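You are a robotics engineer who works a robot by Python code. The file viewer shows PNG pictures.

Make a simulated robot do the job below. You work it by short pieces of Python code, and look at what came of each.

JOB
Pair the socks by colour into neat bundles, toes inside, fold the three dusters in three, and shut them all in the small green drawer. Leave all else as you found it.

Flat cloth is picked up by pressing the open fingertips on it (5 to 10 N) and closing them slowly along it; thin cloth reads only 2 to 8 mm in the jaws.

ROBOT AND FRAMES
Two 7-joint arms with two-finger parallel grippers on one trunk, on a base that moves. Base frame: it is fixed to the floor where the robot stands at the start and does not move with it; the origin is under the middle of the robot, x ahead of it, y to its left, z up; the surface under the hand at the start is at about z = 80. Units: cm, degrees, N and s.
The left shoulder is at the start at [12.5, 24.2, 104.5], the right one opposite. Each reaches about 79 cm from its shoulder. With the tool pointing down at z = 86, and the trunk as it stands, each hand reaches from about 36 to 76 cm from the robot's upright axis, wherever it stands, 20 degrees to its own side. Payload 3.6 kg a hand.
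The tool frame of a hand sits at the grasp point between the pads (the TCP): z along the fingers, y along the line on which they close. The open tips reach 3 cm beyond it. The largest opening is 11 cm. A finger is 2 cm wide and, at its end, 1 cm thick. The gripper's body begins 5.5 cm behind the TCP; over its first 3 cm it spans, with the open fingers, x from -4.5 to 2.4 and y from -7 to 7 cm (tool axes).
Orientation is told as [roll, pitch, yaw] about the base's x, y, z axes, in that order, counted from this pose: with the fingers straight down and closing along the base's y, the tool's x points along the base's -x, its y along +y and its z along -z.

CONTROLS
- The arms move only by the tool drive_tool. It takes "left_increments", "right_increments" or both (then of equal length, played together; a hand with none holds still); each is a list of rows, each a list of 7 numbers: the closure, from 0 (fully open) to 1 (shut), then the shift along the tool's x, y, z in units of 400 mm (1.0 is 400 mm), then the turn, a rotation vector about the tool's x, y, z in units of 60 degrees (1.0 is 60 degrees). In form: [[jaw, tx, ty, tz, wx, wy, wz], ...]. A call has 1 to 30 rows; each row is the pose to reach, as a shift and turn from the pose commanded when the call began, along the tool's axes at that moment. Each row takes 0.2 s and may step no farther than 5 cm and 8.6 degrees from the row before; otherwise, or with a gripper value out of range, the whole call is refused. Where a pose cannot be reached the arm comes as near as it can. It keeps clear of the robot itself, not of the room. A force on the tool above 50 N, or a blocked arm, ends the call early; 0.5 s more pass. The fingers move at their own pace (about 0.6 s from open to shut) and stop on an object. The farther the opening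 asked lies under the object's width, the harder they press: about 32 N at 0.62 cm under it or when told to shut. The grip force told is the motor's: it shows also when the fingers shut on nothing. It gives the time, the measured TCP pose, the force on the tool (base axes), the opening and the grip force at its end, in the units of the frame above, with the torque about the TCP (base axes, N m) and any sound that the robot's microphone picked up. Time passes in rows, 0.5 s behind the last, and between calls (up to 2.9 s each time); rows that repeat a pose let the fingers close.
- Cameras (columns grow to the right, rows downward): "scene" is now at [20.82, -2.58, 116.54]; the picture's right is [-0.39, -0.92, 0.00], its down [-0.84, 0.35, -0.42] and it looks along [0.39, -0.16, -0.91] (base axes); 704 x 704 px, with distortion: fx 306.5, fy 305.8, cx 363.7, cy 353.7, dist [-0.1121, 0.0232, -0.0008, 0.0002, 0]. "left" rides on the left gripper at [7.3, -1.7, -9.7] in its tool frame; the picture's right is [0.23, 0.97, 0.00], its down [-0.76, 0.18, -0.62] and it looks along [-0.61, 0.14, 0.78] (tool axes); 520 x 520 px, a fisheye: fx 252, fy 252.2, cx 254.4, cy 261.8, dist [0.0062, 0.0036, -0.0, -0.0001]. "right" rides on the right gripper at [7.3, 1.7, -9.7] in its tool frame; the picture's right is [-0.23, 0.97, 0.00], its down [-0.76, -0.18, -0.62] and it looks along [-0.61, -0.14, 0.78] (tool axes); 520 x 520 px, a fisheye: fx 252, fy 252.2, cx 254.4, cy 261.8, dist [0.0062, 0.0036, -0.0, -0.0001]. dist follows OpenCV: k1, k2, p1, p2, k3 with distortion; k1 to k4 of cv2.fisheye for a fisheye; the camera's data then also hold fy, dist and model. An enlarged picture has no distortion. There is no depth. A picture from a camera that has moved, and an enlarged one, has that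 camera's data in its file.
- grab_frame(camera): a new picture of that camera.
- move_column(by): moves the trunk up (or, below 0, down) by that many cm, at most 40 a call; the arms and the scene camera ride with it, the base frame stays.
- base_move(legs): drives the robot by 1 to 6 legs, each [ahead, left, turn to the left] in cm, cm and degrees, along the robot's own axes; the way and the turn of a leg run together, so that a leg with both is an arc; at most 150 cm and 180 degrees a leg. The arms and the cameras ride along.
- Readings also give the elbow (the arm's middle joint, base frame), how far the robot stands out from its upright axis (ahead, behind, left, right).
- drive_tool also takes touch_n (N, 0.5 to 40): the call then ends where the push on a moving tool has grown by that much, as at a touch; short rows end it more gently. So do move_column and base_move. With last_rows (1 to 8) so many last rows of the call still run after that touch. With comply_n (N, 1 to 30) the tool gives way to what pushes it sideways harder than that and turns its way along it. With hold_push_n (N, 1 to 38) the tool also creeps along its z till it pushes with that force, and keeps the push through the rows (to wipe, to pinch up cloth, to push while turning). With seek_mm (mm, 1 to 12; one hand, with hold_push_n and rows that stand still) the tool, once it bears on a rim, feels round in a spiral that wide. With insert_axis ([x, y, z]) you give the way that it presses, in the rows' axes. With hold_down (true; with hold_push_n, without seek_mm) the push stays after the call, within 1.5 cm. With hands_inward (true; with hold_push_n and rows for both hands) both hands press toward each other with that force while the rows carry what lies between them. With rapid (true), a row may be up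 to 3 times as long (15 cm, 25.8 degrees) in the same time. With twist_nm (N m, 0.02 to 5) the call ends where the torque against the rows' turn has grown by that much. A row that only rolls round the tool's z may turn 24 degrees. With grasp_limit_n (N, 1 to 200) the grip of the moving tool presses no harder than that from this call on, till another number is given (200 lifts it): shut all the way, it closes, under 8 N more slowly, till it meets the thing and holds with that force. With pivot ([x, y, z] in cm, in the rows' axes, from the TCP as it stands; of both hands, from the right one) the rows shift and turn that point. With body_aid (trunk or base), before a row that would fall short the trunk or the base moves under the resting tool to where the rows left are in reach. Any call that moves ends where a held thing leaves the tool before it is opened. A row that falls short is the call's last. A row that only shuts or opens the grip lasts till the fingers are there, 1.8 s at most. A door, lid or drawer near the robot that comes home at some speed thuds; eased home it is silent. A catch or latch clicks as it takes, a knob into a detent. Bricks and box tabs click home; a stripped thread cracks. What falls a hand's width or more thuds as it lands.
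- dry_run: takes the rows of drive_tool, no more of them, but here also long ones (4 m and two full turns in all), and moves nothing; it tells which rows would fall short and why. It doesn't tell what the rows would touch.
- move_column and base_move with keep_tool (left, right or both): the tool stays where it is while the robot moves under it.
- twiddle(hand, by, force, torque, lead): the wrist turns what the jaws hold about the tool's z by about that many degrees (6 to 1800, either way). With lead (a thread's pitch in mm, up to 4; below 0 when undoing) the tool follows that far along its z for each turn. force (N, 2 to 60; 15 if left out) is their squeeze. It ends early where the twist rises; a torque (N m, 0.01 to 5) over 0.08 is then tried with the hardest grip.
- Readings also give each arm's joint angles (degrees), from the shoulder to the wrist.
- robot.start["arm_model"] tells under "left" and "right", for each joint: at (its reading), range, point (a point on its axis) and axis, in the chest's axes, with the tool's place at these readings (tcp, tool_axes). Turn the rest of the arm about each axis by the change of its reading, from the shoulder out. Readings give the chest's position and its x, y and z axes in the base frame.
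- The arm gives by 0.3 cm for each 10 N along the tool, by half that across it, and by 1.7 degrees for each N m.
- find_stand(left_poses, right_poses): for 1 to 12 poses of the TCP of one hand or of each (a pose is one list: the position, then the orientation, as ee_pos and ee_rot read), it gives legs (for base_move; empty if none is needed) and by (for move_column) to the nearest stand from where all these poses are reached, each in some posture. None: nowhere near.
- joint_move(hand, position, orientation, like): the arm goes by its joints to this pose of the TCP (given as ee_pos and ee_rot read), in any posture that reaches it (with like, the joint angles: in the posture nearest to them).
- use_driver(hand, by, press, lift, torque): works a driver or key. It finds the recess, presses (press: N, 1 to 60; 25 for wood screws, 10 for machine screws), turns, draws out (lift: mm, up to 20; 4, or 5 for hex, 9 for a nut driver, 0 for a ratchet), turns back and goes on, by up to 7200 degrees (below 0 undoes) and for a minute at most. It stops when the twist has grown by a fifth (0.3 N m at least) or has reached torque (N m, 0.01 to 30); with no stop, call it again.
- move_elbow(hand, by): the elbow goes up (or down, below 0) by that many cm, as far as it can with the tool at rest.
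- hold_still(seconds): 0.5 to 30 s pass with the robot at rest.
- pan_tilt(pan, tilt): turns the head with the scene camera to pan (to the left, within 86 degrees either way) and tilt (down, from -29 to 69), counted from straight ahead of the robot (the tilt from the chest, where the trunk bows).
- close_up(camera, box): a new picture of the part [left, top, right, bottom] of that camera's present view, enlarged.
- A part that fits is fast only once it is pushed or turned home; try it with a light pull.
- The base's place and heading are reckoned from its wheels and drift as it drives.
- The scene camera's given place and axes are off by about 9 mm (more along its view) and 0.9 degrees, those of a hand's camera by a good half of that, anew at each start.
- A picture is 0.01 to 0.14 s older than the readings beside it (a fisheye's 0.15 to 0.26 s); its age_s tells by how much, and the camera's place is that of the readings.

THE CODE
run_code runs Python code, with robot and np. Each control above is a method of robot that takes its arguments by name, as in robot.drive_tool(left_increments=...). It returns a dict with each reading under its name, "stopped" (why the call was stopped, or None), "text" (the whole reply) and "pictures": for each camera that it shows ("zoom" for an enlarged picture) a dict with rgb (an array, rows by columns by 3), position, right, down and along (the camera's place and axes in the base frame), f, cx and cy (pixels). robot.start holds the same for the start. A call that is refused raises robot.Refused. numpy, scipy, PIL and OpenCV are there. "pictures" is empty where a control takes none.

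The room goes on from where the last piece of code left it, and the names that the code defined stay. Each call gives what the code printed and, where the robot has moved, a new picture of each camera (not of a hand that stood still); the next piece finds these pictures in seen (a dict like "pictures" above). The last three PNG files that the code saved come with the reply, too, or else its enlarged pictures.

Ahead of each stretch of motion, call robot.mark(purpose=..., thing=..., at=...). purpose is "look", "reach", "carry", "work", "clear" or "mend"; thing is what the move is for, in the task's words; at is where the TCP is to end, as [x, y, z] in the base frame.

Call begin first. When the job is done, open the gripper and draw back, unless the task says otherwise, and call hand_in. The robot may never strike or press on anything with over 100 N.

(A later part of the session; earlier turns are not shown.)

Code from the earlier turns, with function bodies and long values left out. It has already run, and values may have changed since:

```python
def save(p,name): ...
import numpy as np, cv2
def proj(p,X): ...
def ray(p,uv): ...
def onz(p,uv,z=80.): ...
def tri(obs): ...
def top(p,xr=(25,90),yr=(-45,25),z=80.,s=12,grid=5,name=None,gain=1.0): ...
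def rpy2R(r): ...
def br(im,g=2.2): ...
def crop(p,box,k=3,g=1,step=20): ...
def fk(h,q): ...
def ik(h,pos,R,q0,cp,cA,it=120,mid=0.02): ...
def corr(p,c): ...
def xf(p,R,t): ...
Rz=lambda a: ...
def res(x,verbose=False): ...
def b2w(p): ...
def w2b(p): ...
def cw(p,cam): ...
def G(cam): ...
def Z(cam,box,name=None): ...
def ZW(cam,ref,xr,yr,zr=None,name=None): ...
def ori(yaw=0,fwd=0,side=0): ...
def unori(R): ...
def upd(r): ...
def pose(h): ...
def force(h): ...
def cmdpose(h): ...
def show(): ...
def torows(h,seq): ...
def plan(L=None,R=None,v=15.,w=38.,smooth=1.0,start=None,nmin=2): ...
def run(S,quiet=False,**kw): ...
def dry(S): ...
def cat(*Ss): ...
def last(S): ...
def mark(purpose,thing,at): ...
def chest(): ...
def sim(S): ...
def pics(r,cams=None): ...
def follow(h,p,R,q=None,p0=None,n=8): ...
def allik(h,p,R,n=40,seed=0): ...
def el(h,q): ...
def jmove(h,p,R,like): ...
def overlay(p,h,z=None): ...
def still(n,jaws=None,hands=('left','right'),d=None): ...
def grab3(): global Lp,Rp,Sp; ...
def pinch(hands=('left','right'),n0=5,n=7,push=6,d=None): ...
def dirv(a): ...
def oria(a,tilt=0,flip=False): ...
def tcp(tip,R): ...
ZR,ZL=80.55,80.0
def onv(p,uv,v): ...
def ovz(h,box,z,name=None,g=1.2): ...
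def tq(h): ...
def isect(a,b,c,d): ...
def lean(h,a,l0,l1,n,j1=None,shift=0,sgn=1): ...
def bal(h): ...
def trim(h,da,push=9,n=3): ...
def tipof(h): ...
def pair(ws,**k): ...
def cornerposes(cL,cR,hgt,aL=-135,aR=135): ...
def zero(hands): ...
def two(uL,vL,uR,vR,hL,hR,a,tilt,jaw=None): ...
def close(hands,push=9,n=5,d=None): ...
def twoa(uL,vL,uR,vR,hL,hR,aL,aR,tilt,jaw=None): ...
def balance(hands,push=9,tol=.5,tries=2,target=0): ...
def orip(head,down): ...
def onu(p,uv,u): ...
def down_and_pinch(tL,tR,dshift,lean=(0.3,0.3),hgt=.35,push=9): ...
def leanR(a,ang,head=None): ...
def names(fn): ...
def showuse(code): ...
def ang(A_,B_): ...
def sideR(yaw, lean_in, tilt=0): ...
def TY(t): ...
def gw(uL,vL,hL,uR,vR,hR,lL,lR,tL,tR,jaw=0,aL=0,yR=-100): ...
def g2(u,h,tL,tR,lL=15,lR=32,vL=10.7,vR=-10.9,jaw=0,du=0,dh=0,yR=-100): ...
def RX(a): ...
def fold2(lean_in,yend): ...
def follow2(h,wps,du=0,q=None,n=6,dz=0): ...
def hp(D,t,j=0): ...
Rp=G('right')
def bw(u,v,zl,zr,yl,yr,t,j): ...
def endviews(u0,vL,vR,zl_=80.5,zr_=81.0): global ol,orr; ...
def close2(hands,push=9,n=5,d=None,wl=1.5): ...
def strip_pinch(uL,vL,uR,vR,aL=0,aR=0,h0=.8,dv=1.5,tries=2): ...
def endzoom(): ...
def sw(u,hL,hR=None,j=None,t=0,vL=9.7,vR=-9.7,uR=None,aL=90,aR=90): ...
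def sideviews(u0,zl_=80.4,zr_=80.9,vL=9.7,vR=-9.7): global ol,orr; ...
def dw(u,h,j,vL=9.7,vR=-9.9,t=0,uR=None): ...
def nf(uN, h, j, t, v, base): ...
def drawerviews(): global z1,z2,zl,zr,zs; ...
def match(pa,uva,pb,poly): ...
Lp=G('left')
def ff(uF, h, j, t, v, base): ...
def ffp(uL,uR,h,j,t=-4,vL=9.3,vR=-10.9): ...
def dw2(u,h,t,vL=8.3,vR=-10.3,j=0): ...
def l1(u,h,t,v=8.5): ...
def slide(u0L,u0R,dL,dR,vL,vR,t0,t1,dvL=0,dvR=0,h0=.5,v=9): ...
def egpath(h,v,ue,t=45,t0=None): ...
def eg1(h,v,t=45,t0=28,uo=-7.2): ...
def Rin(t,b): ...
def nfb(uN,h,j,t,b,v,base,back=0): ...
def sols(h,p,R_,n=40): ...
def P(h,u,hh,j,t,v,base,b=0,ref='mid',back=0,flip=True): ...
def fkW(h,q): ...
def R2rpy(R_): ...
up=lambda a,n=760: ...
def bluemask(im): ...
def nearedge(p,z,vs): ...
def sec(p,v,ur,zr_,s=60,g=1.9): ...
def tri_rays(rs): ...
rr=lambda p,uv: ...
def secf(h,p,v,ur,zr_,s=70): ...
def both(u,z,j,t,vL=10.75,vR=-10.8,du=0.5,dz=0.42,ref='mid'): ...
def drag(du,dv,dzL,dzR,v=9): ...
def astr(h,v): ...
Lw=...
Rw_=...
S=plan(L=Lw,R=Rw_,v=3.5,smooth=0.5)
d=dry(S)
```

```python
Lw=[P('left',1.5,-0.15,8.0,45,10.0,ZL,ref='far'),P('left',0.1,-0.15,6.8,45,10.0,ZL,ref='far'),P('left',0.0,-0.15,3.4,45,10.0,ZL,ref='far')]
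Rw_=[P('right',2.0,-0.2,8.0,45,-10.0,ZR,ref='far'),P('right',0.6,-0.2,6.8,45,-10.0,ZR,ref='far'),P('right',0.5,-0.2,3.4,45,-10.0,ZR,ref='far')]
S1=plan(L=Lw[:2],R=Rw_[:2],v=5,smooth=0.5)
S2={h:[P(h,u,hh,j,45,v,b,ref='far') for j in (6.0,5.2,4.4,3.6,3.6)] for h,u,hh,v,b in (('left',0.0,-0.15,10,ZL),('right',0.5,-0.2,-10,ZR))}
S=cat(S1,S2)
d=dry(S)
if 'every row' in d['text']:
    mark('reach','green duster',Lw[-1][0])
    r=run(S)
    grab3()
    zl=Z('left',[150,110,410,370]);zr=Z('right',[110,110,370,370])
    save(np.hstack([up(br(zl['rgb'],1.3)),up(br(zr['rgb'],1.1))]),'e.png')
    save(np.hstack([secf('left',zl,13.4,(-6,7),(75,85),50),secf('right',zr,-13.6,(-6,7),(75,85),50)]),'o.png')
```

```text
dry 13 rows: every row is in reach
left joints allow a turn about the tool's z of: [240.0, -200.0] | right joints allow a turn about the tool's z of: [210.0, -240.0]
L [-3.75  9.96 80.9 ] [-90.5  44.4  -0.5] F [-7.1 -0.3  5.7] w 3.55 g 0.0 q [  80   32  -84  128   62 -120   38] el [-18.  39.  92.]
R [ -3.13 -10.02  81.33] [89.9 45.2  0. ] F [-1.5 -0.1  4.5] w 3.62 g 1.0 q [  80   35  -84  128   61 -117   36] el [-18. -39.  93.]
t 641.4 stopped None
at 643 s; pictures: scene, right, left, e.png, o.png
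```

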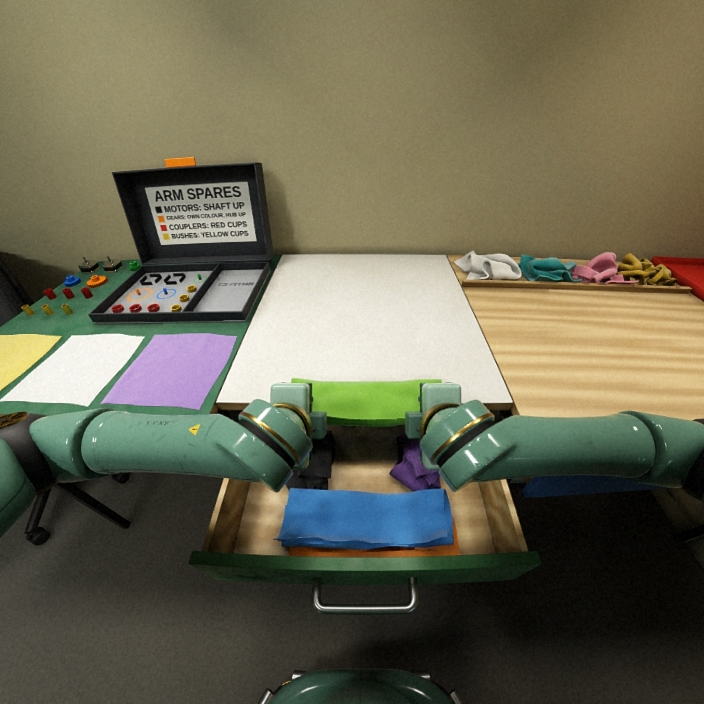

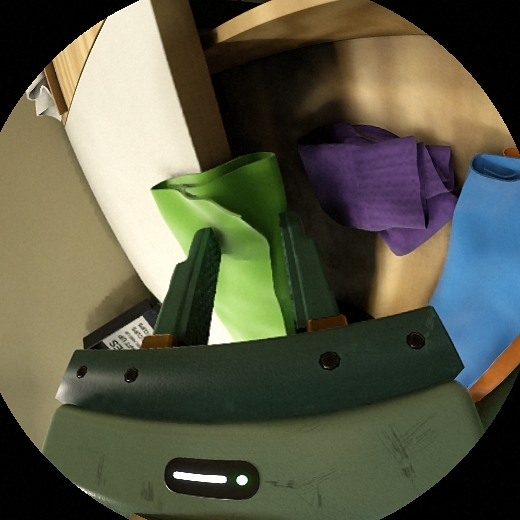

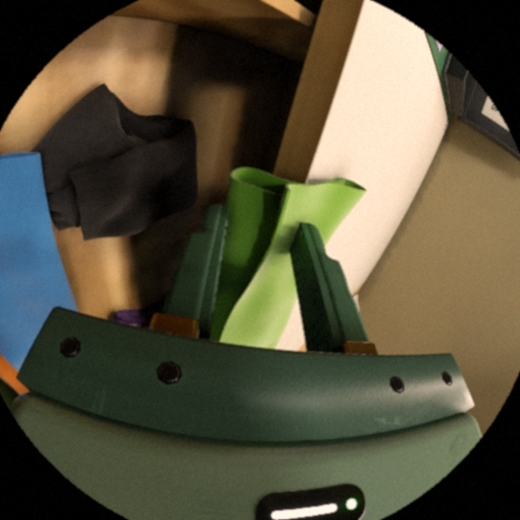

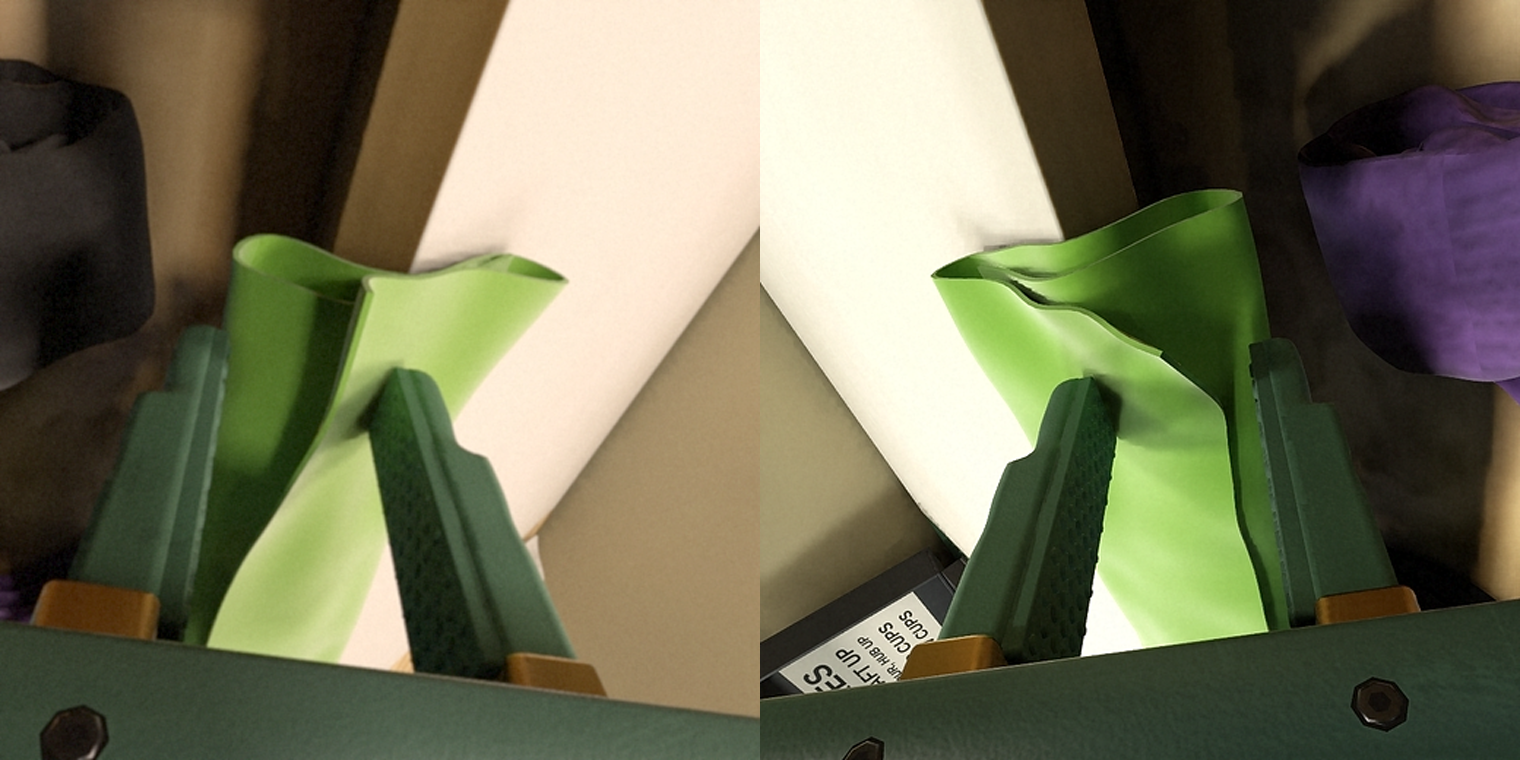

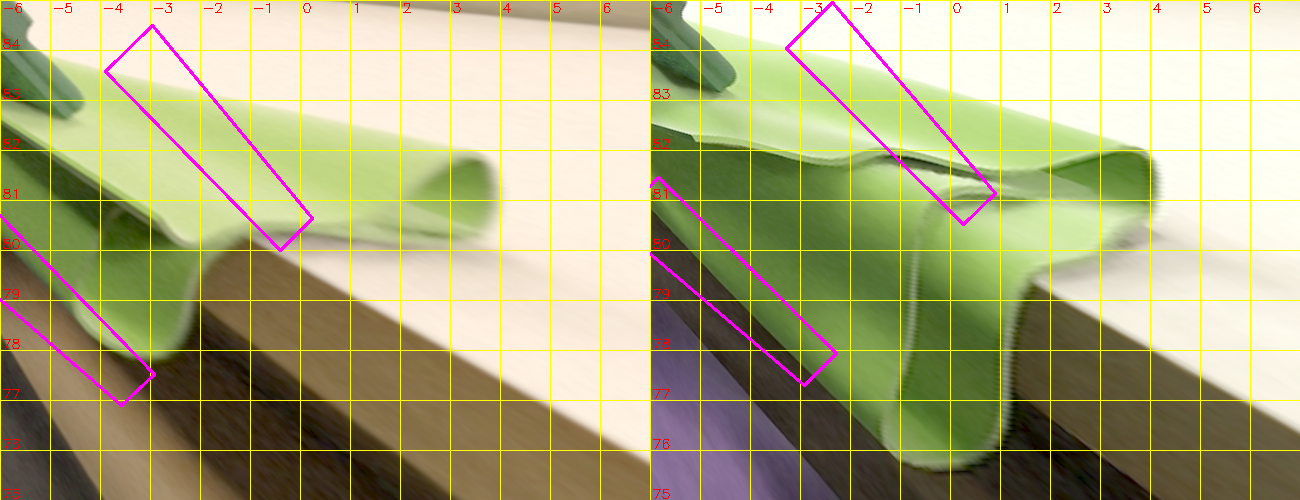

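```python
Lw=[P('left',0.35,0.0,4.2,45,10.0,ZL,ref='far'),P('left',1.3,-0.1,5.4,45,10.0,ZL,ref='far'),P('left',3.3,-0.1,6.8,45,10.0,ZL,ref='far')]
Rw_=[P('right',0.85,-0.15,4.2,45,-10.0,ZR,ref='far'),P('right',1.8,-0.15,5.4,45,-10.0,ZR,ref='far'),P('right',3.8,-0.15,6.8,45,-10.0,ZR,ref='far')]
S=plan(L=Lw,R=Rw_,v=2.8,smooth=0.4)
d=dry(S)
if 'every row' in d['text']:
    mark('mend','green duster',Lw[-1][0])
    r=run(S)
    grab3()
    zl=Z('left',[150,110,410,370]);zr=Z('right',[110,110,370,370])
    save(np.hstack([up(br(zl['rgb'],1.3)),up(br(zr['rgb'],1.1))]),'e.png')
    zs=Z('scene',[280,290,460,470]);top(zs,(-6,11),(-17,17),81.0,s=28,grid=1,name='top.png',gain=1.2)
```

```text
dry 6 rows: every row is in reach
left joints allow a turn about the tool's z of: [240.0, -210.0] | right joints allow a turn about the tool's z of: [210.0, -240.0]
L [-1.12 10.04 79.79] [-89.8  45.4   0.6] F [-0.7 -0.2  3.7] w 6.85 g 0.5 q [  80   32  -85  122   58 -114   33] el [-18.  39.  92.]
R [ -0.64 -10.04  80.19] [89.8 45.1 -0.1] F [-0.6 -0.6  4.8] w 6.95 g 1.3 q [  80   34  -84  123   58 -110   30] el [-18. -39.  93.]
t 644.4 stopped None
at 644 s; pictures: scene, right, left, e.png, top.png
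```

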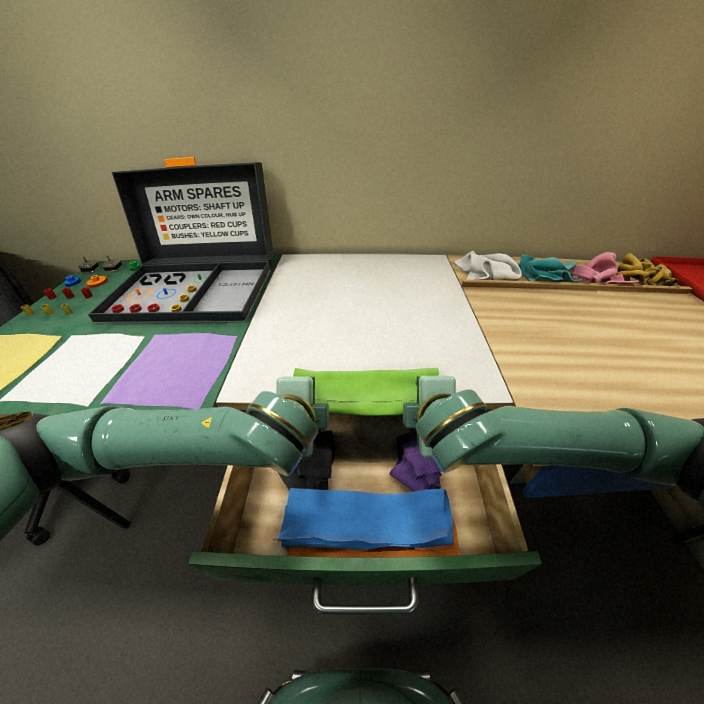

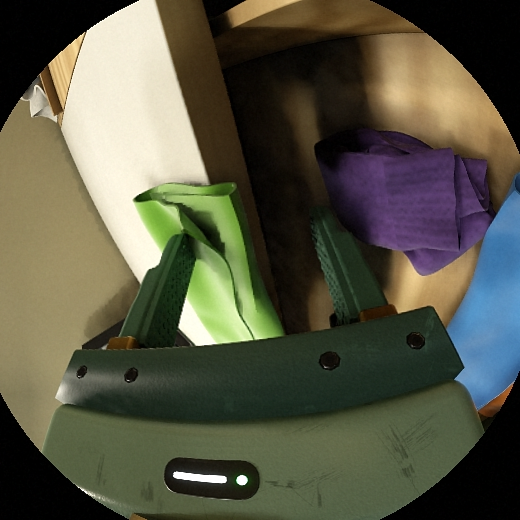

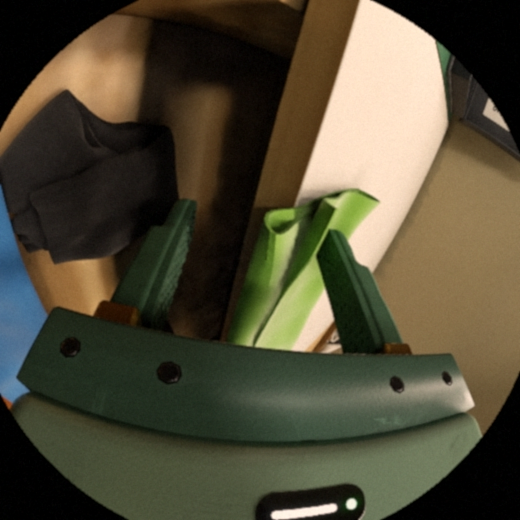

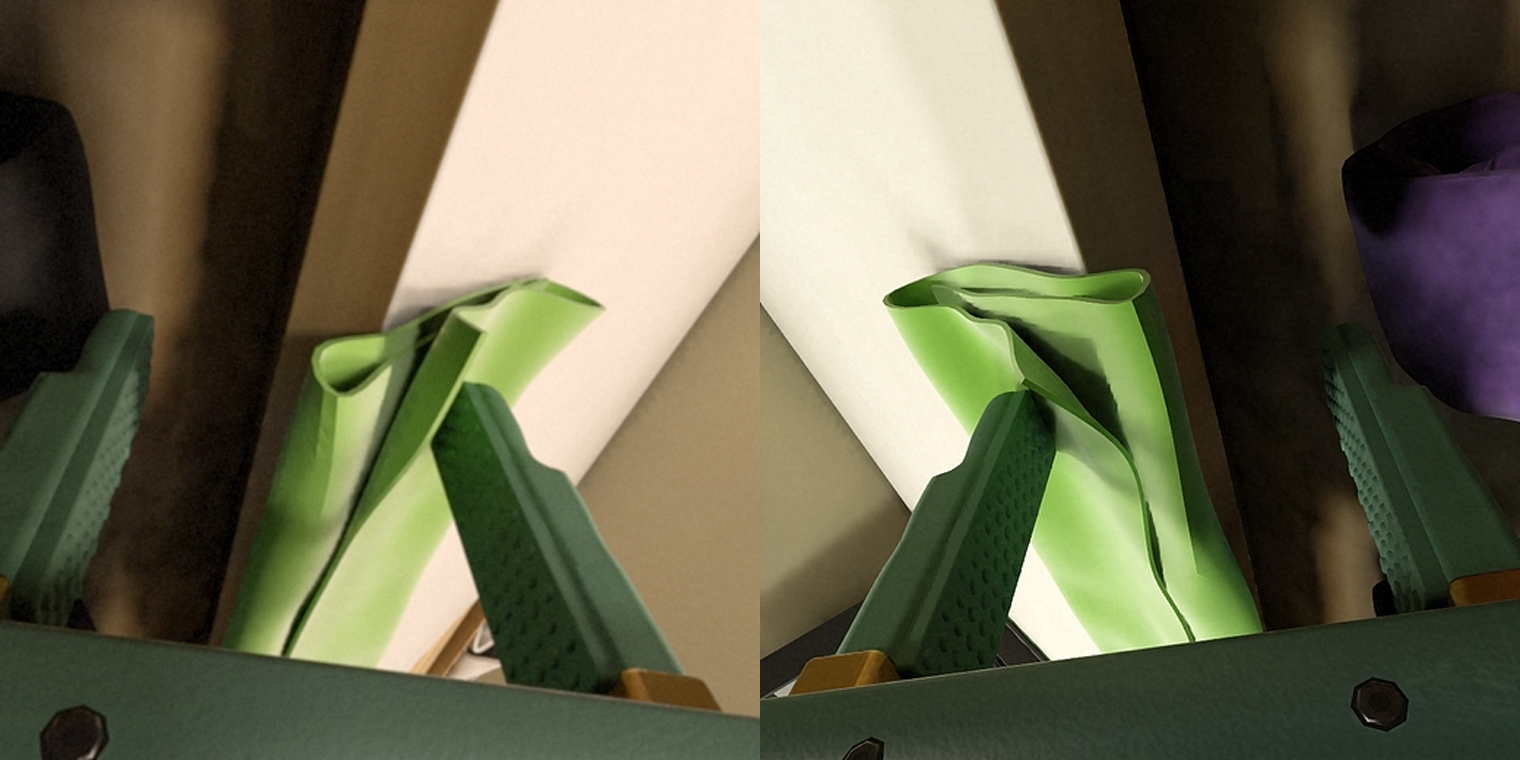

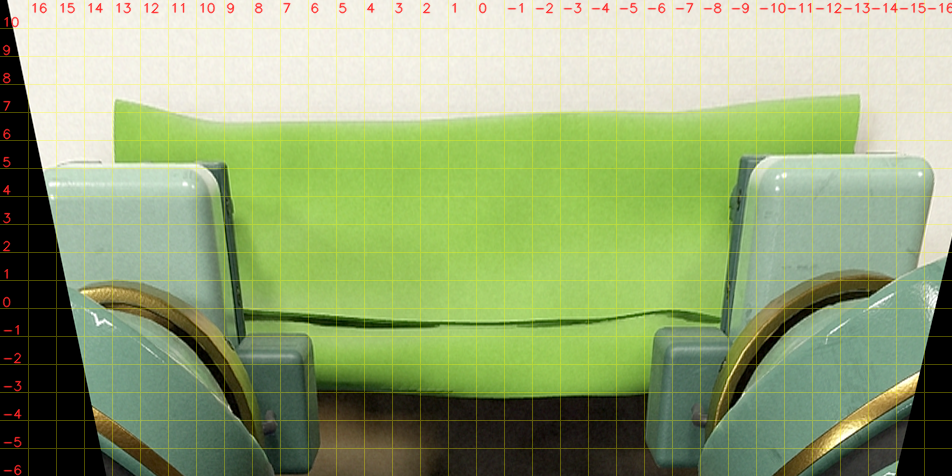

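```python
Lw=[P('left',2.4,-0.15,6.6,52,10.0,ZL,ref='far'),P('left',1.6,-0.15,6.0,58,10.0,ZL,ref='far')]
Rw_=[P('right',2.9,-0.17,6.6,52,-10.0,ZR,ref='far'),P('right',2.1,-0.17,6.0,58,-10.0,ZR,ref='far')]
S=plan(L=Lw,R=Rw_,v=2.0,w=12,smooth=0.4)
d=dry(S)
if 'every row' in d['text']:
    mark('reach','green duster',Lw[-1][0])
    r=run(S)
    grab3()
    zl=Z('left',[150,110,410,370]);zr=Z('right',[110,110,370,370])
    save(np.hstack([up(br(zl['rgb'],1.3)),up(br(zr['rgb'],1.1))]),'e.png')
    save(np.hstack([secf('left',zl,13.4,(-6,7),(75,85),50),secf('right',zr,-14.2,(-6,7),(75,85),50)]),'o.png')
    zs=Z('scene',[280,290,460,470]);top(zs,(-6,11),(-17,17),81.0,s=28,grid=1,name='top.png',gain=1.2)
```

```text
dry 7 rows: every row is in reach
left joints allow a turn about the tool's z of: [260.0, -210.0] | right joints allow a turn about the tool's z of: [220.0, -260.0]
L [-2.46  9.97 79.08] [-89.5  58.5   0.3] F [2.1 0.5 7.2] w 6.05 g 3.4 q [  76   32  -92  126   38 -115   40] el [-19.  39.  90.]
R [-1.99 -9.97 79.55] [89.9 57.9  0. ] F [1.7 0.1 4.6] w 6.03 g 2.7 q [  75   35  -89  127   38 -112   36] el [-20. -39.  90.]
t 646.1 stopped None
at 646 s; pictures: scene, right, left, e.png, o.png, top.png
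```

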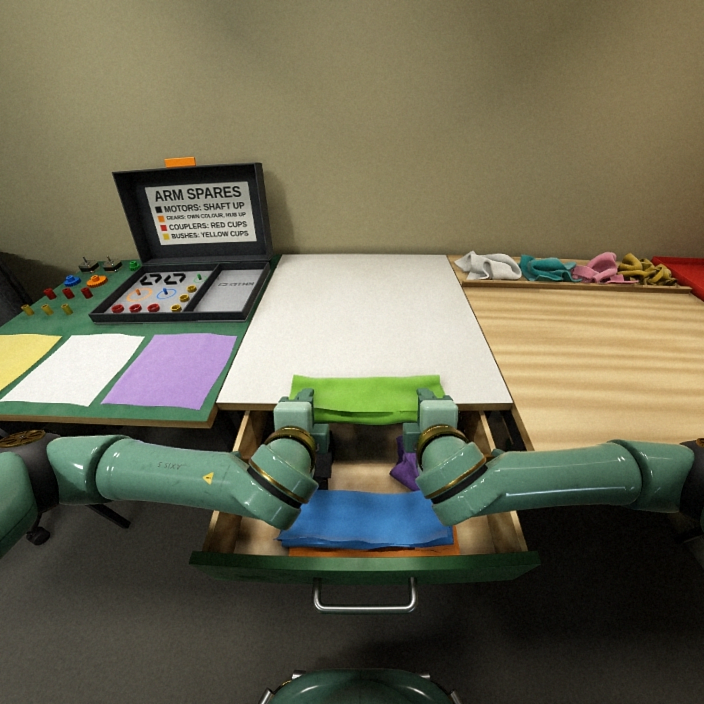

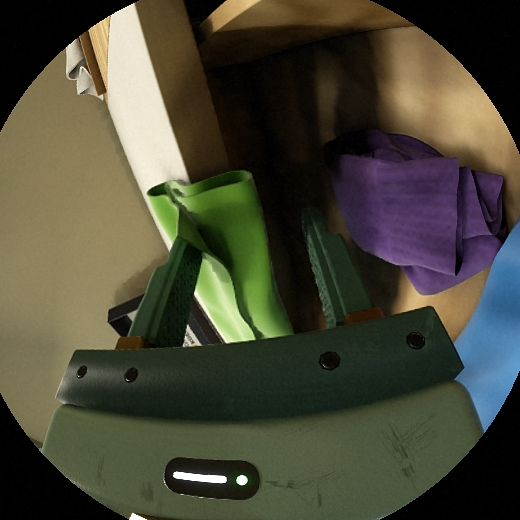

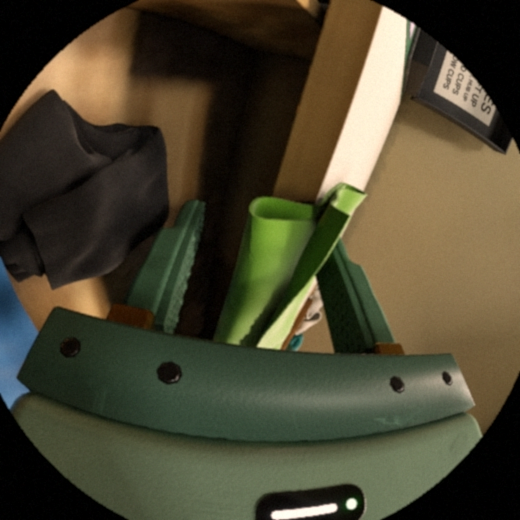

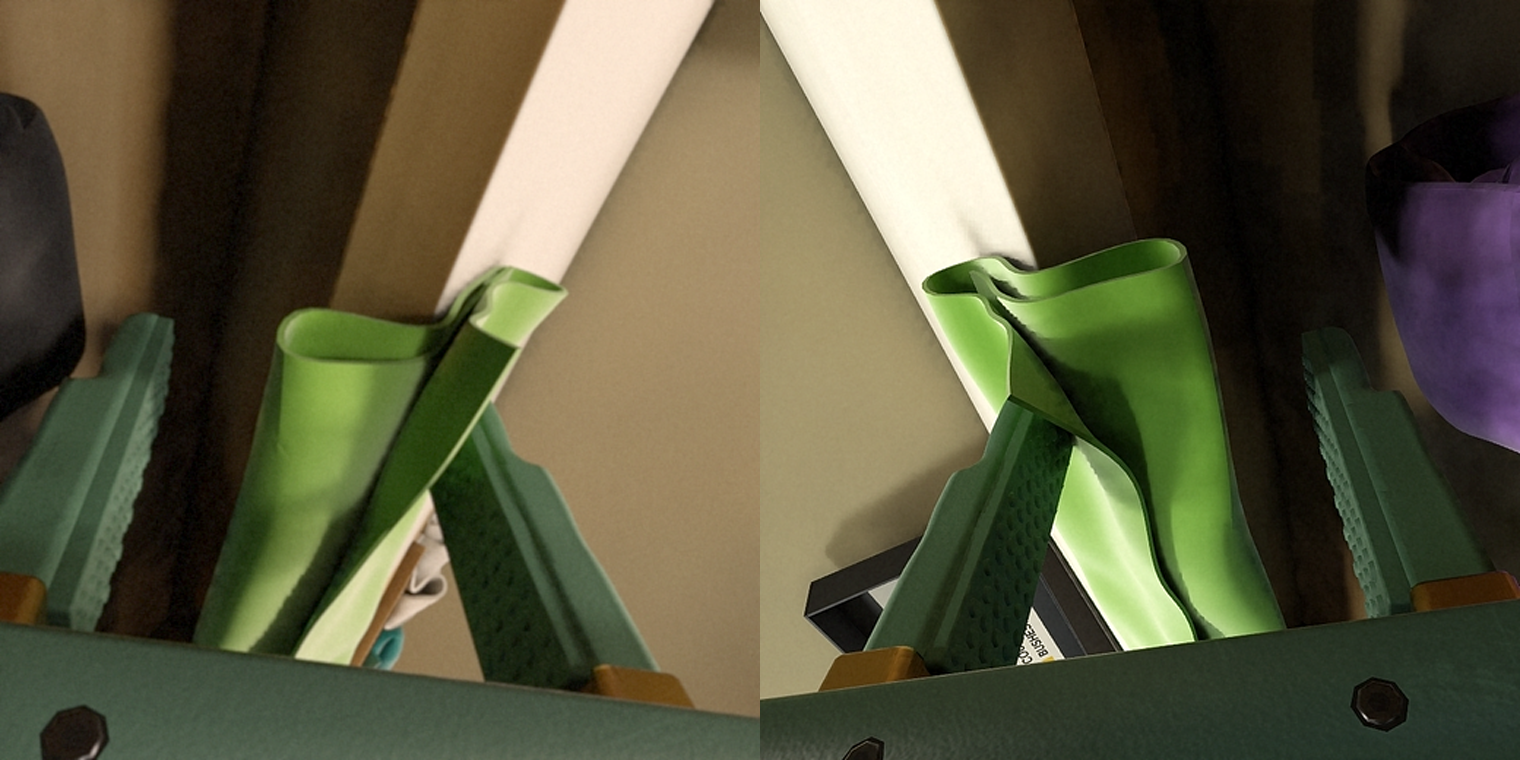

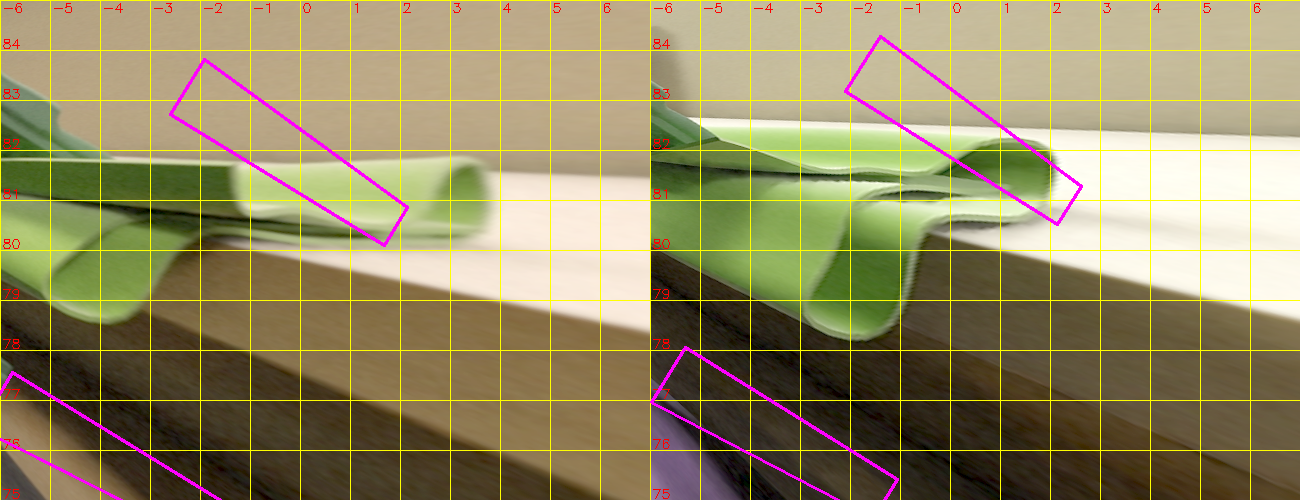

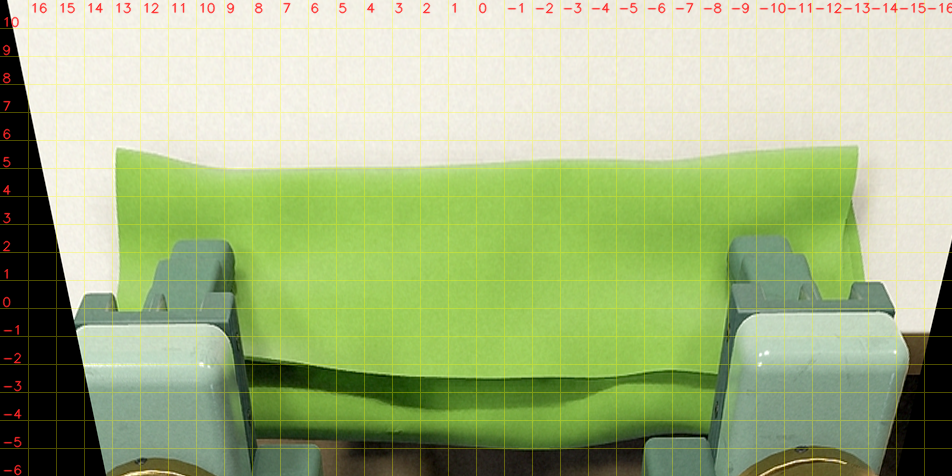

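```python
def gp(u,hh,j,t=58,du=0.22): return (P('left',u,hh,j,t,10.0,ZL,ref='near'),P('right',u+du,hh,j,t,-10.0,ZR,ref='near'))
ws=[gp(-1.05,-4.3,5.0,du=0.4),gp(-0.85,-3.3,4.9,du=0.25),gp(-0.95,-2.3,4.4),gp(-1.05,-1.3,3.2),gp(-1.05,-0.5,2.2),gp(-1.0,0.0,1.2),gp(-1.0,0.3,0.0),gp(-1.0,0.3,0.0),gp(-1.0,0.3,0.0)]
S={'left':[w[0] for w in ws],'right':[w[1] for w in ws]}
d=dry(S)
if 'every row' in d['text']:
    mark('reach','green duster',ws[-1][0][0])
    r=run(S)
    grab3()
    zl=Z('left',[150,110,410,370]);zr=Z('right',[110,110,370,370])
    save(np.hstack([up(br(zl['rgb'],1.3)),up(br(zr['rgb'],1.1))]),'e.png')
    zs=Z('scene',[280,290,460,470]);top(zs,(-6,11),(-17,17),81.0,s=28,grid=1,name='top.png',gain=1.2)
```

```text
dry 9 rows: every row is in reach
left joints allow a turn about the tool's z of: [260.0, -210.0] | right joints allow a turn about the tool's z of: [210.0, -260.0]
L [-3.56 10.04 81.88] [-90.5  57.5  -0.3] F [ 1.4 -0.1  4.3] w 0.42 g 32.3 q [  76   32  -87  131   45 -122   40] el [-19.  39.  90.]
R [-3.3  -9.99 82.35] [90.3 57.3 -0.1] F [ 1.1 -0.1  1.1] w 0.53 g 4.3 q [  76   35  -86  132   45 -120   38] el [-20. -39.  91.]
t 648.7 stopped None
at 649 s; pictures: scene, right, left, e.png, top.png
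```

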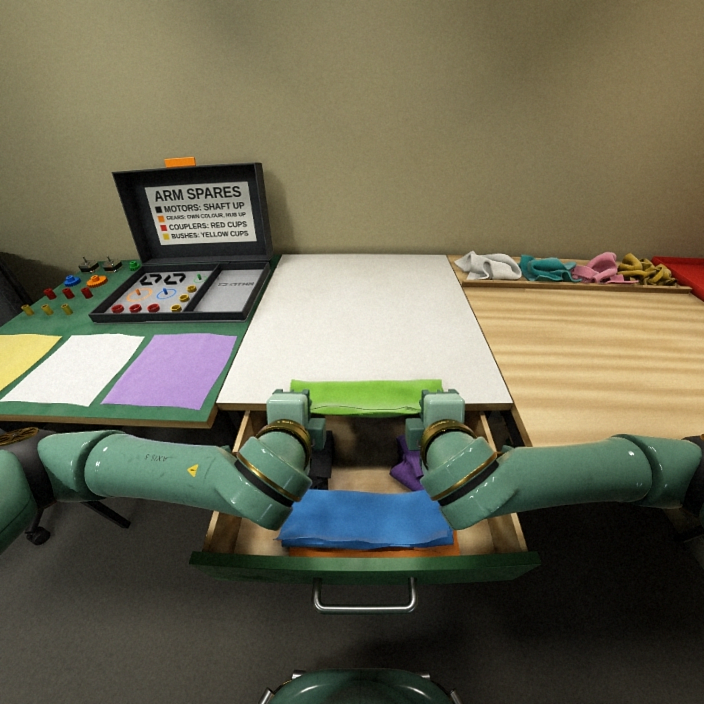

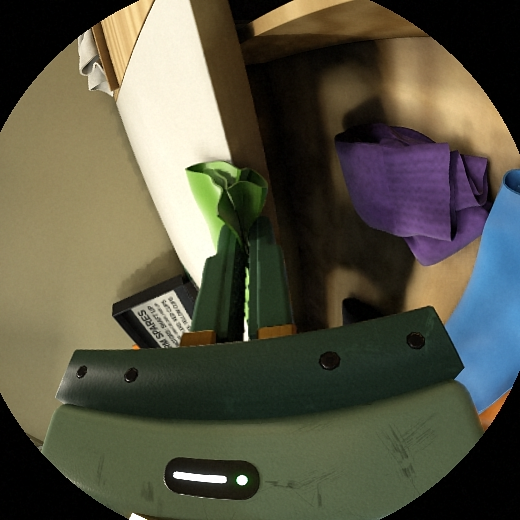

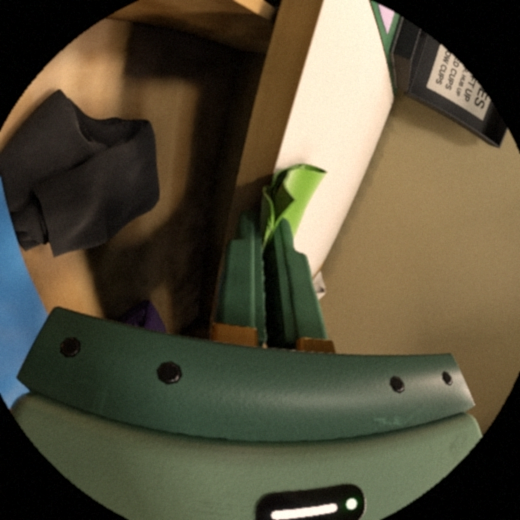

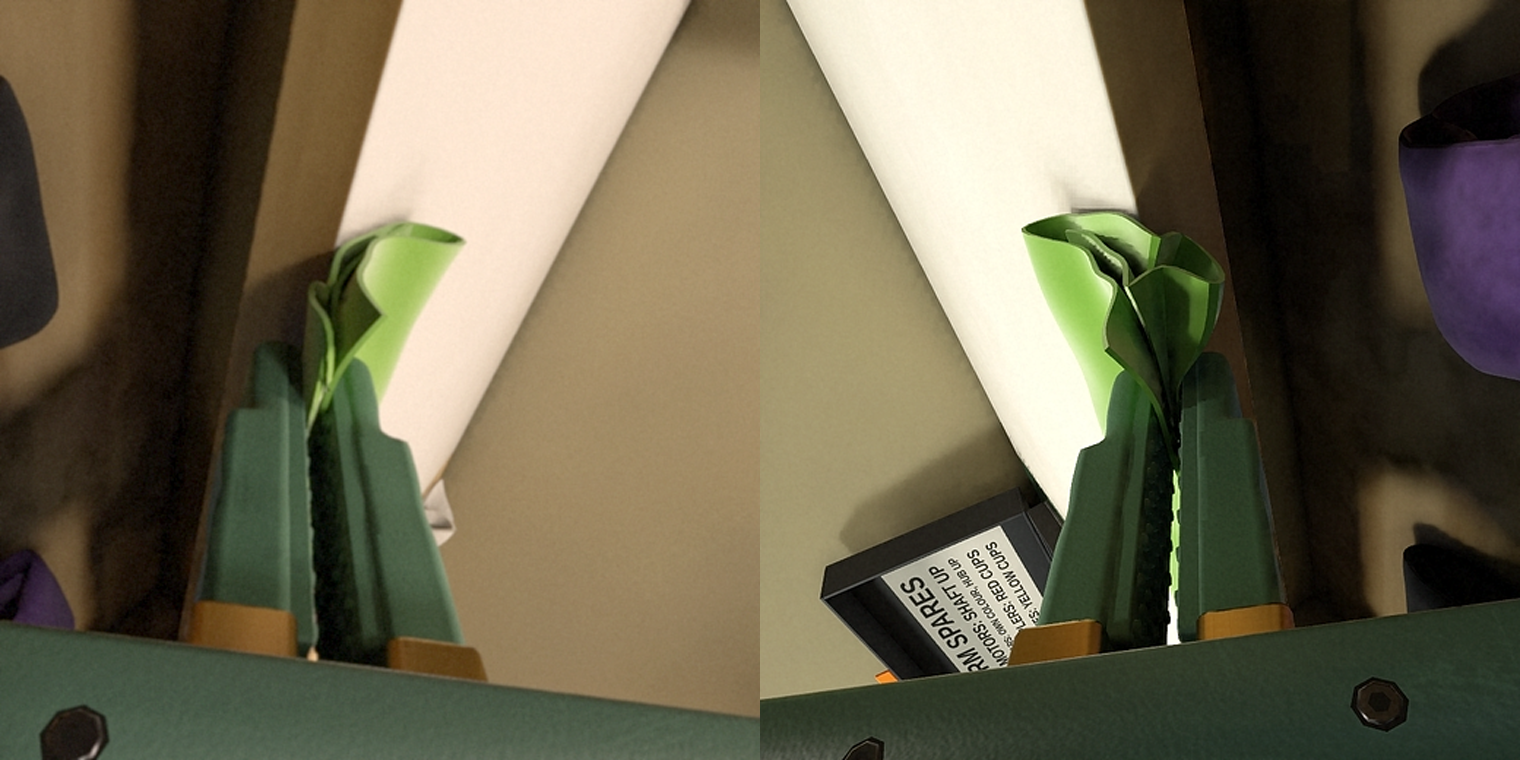

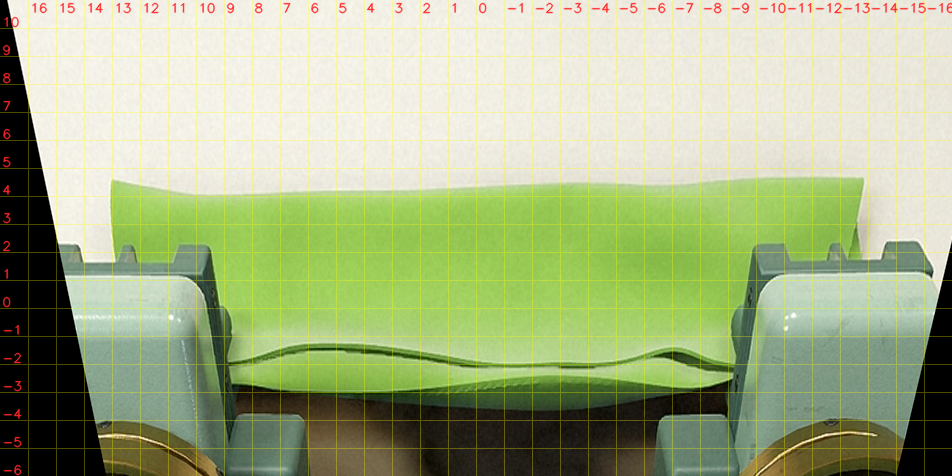

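```python
def b2(u,z,j,t,du=0.3,vL=10.05,vR=-10.05,ref='mid',dz=0.5): return both(u,z,j,t,vL=vL,vR=vR,du=du,dz=dz,ref=ref)
S=pair([b2(-2.2,83.8,0,42),b2(-6.5,85.3,0,18),b2(-15,82.5,0,-8,vL=10.15,vR=-10.15)],v=9)
d=dry(S)
if 'every row' in d['text']:
    mark('carry','green duster',[-14.6,10.1,85.5])
    r=run(S)
    grab3()
    zl=Z('left',[130,90,370,330]);zr=Z('right',[140,90,380,330])
    save(np.hstack([up(br(zl['rgb'],1.5)),up(br(zr['rgb'],1.4))]),'e.png')
    zs=Z('scene',[265,400,475,610]);save(br(zs['rgb'],1.4),'z1.png')
```

```text
dry 12 rows: every row is in reach
left joints allow a turn about the tool's z of: [240.0, -190.0] | right joints allow a turn about the tool's z of: [190.0, -240.0]
L [-14.53  10.08  85.43] [-89.7  -8.2  -0.3] F [-0.  -0.6  0.3] w 0.4 g 32.2 q [  94   31  -77  122  136 -126   45] el [-15.  38.  99.]
R [-14.29 -10.18  85.92] [89.7 -7.8  0.3] F [ 0.7  0.6 -0.3] w 0.5 g 3.3 q [  95   34  -77  123  137 -126   43] el [-16. -38. 100.]
t 651.5 stopped None
at 652 s; pictures: scene, right, left, e.png, z1.png
```

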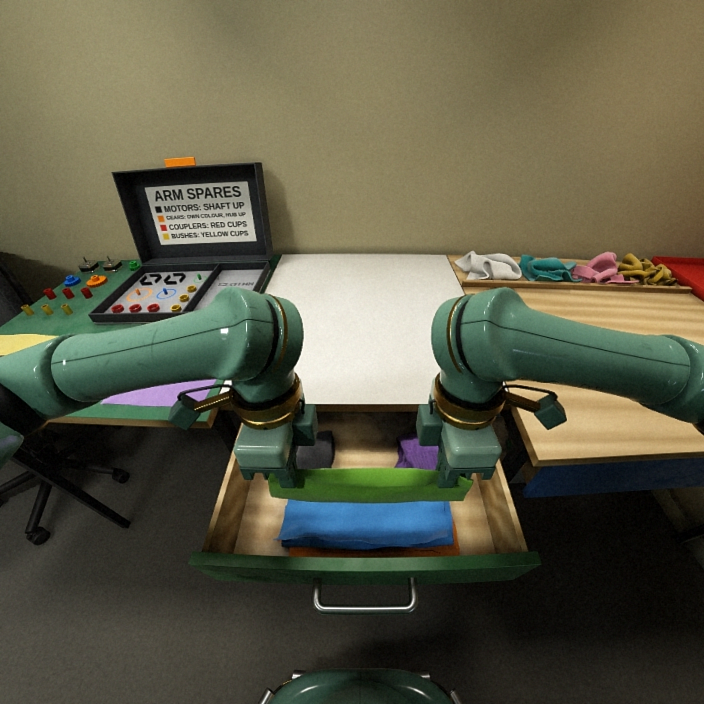

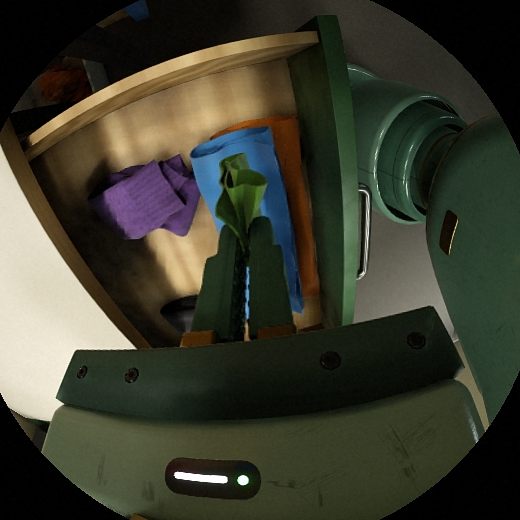

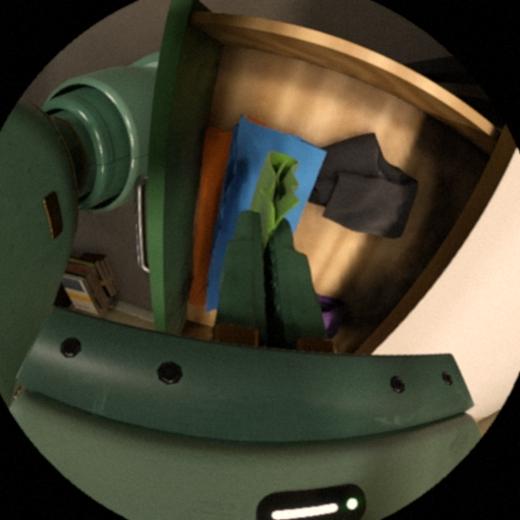

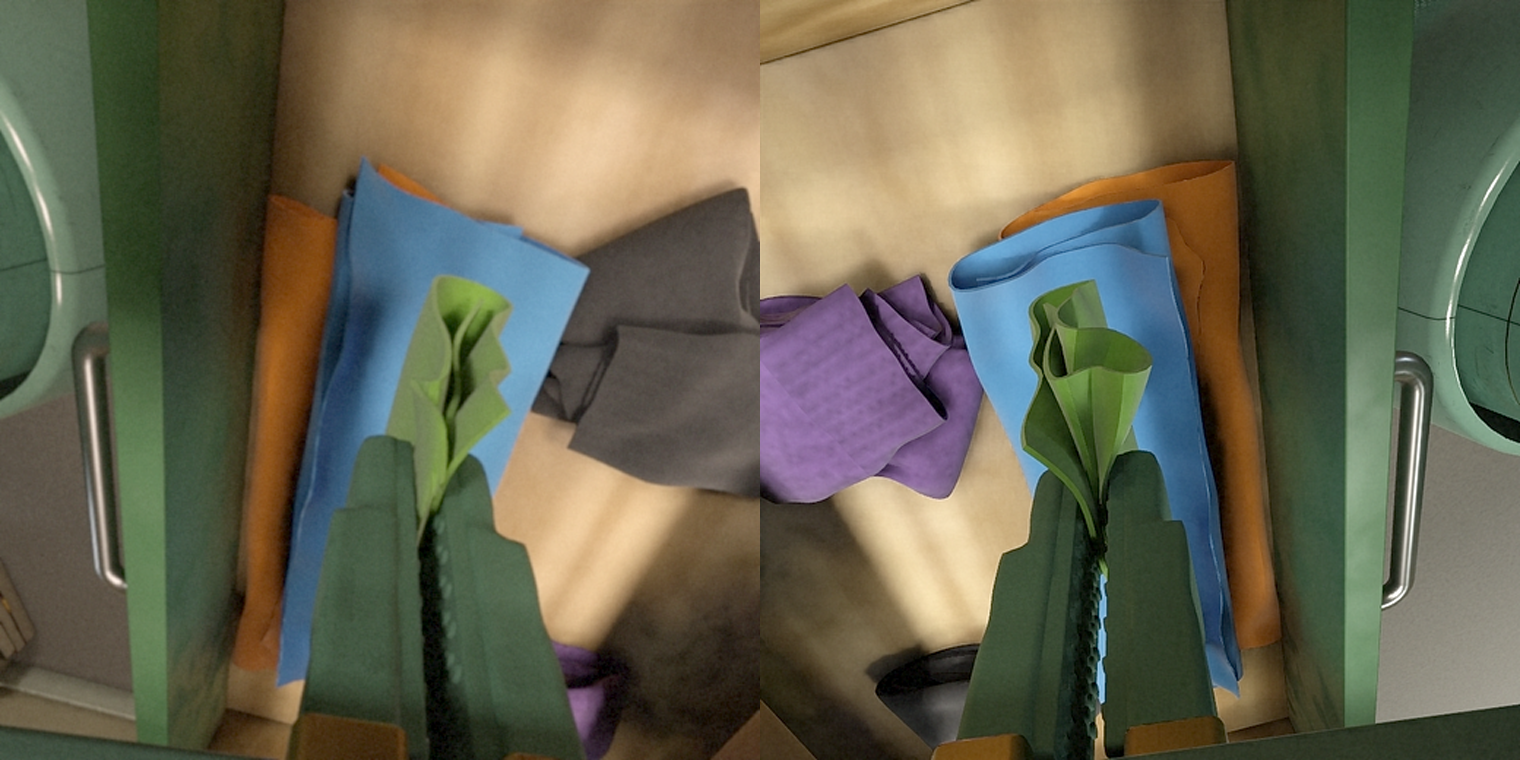

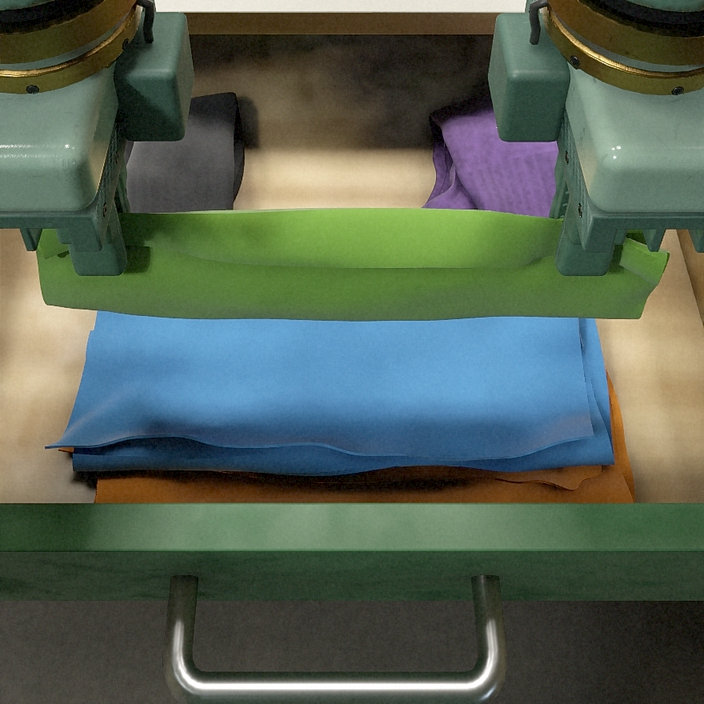

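```python
kw=dict(vL=10.15,vR=-10.15)
S=pair([b2(-17.4,79.6,0,-30,**kw),b2(-17.6,77.3,0,-38,**kw),b2(-16.0,75.6,0,-36,**kw),b2(-14.6,73.9,0,-32,**kw)],v=5,smooth=0.6)
d=dry(S)
if 'every row' in d['text']:
    mark('carry','green duster',[-12.6,10.1,75.5])
    r=run(S)
    grab3()
    zl=Z('left',[130,110,370,350]);zr=Z('right',[140,110,380,350])
    save(np.hstack([up(br(zl['rgb'],1.7)),up(br(zr['rgb'],1.7))]),'e.png')
    zs=Z('scene',[265,420,475,630]);save(br(zs['rgb'],1.4),'z1.png')
```

```text
dry 12 rows: every row is in reach
left joints allow a turn about the tool's z of: [220.0, -190.0] | right joints allow a turn about the tool's z of: [190.0, -220.0]
L [-13.04  10.22  76.44] [-89.8 -32.5   0.1] F [-0.1 -0.9  0.3] w 0.4 g 31.9 q [  82   26  -80   96  145 -129   28] el [-16.  36.  93.]
R [-12.73 -10.1   76.92] [ 90.1 -32.3   0.1] F [ 0.8  0.7 -0.2] w 0.5 g 4.2 q [  84   28  -80   97  146 -129   27] el [-16. -36.  94.]
t 654.6 stopped None
at 655 s; pictures: scene, right, left, e.png, z1.png
```

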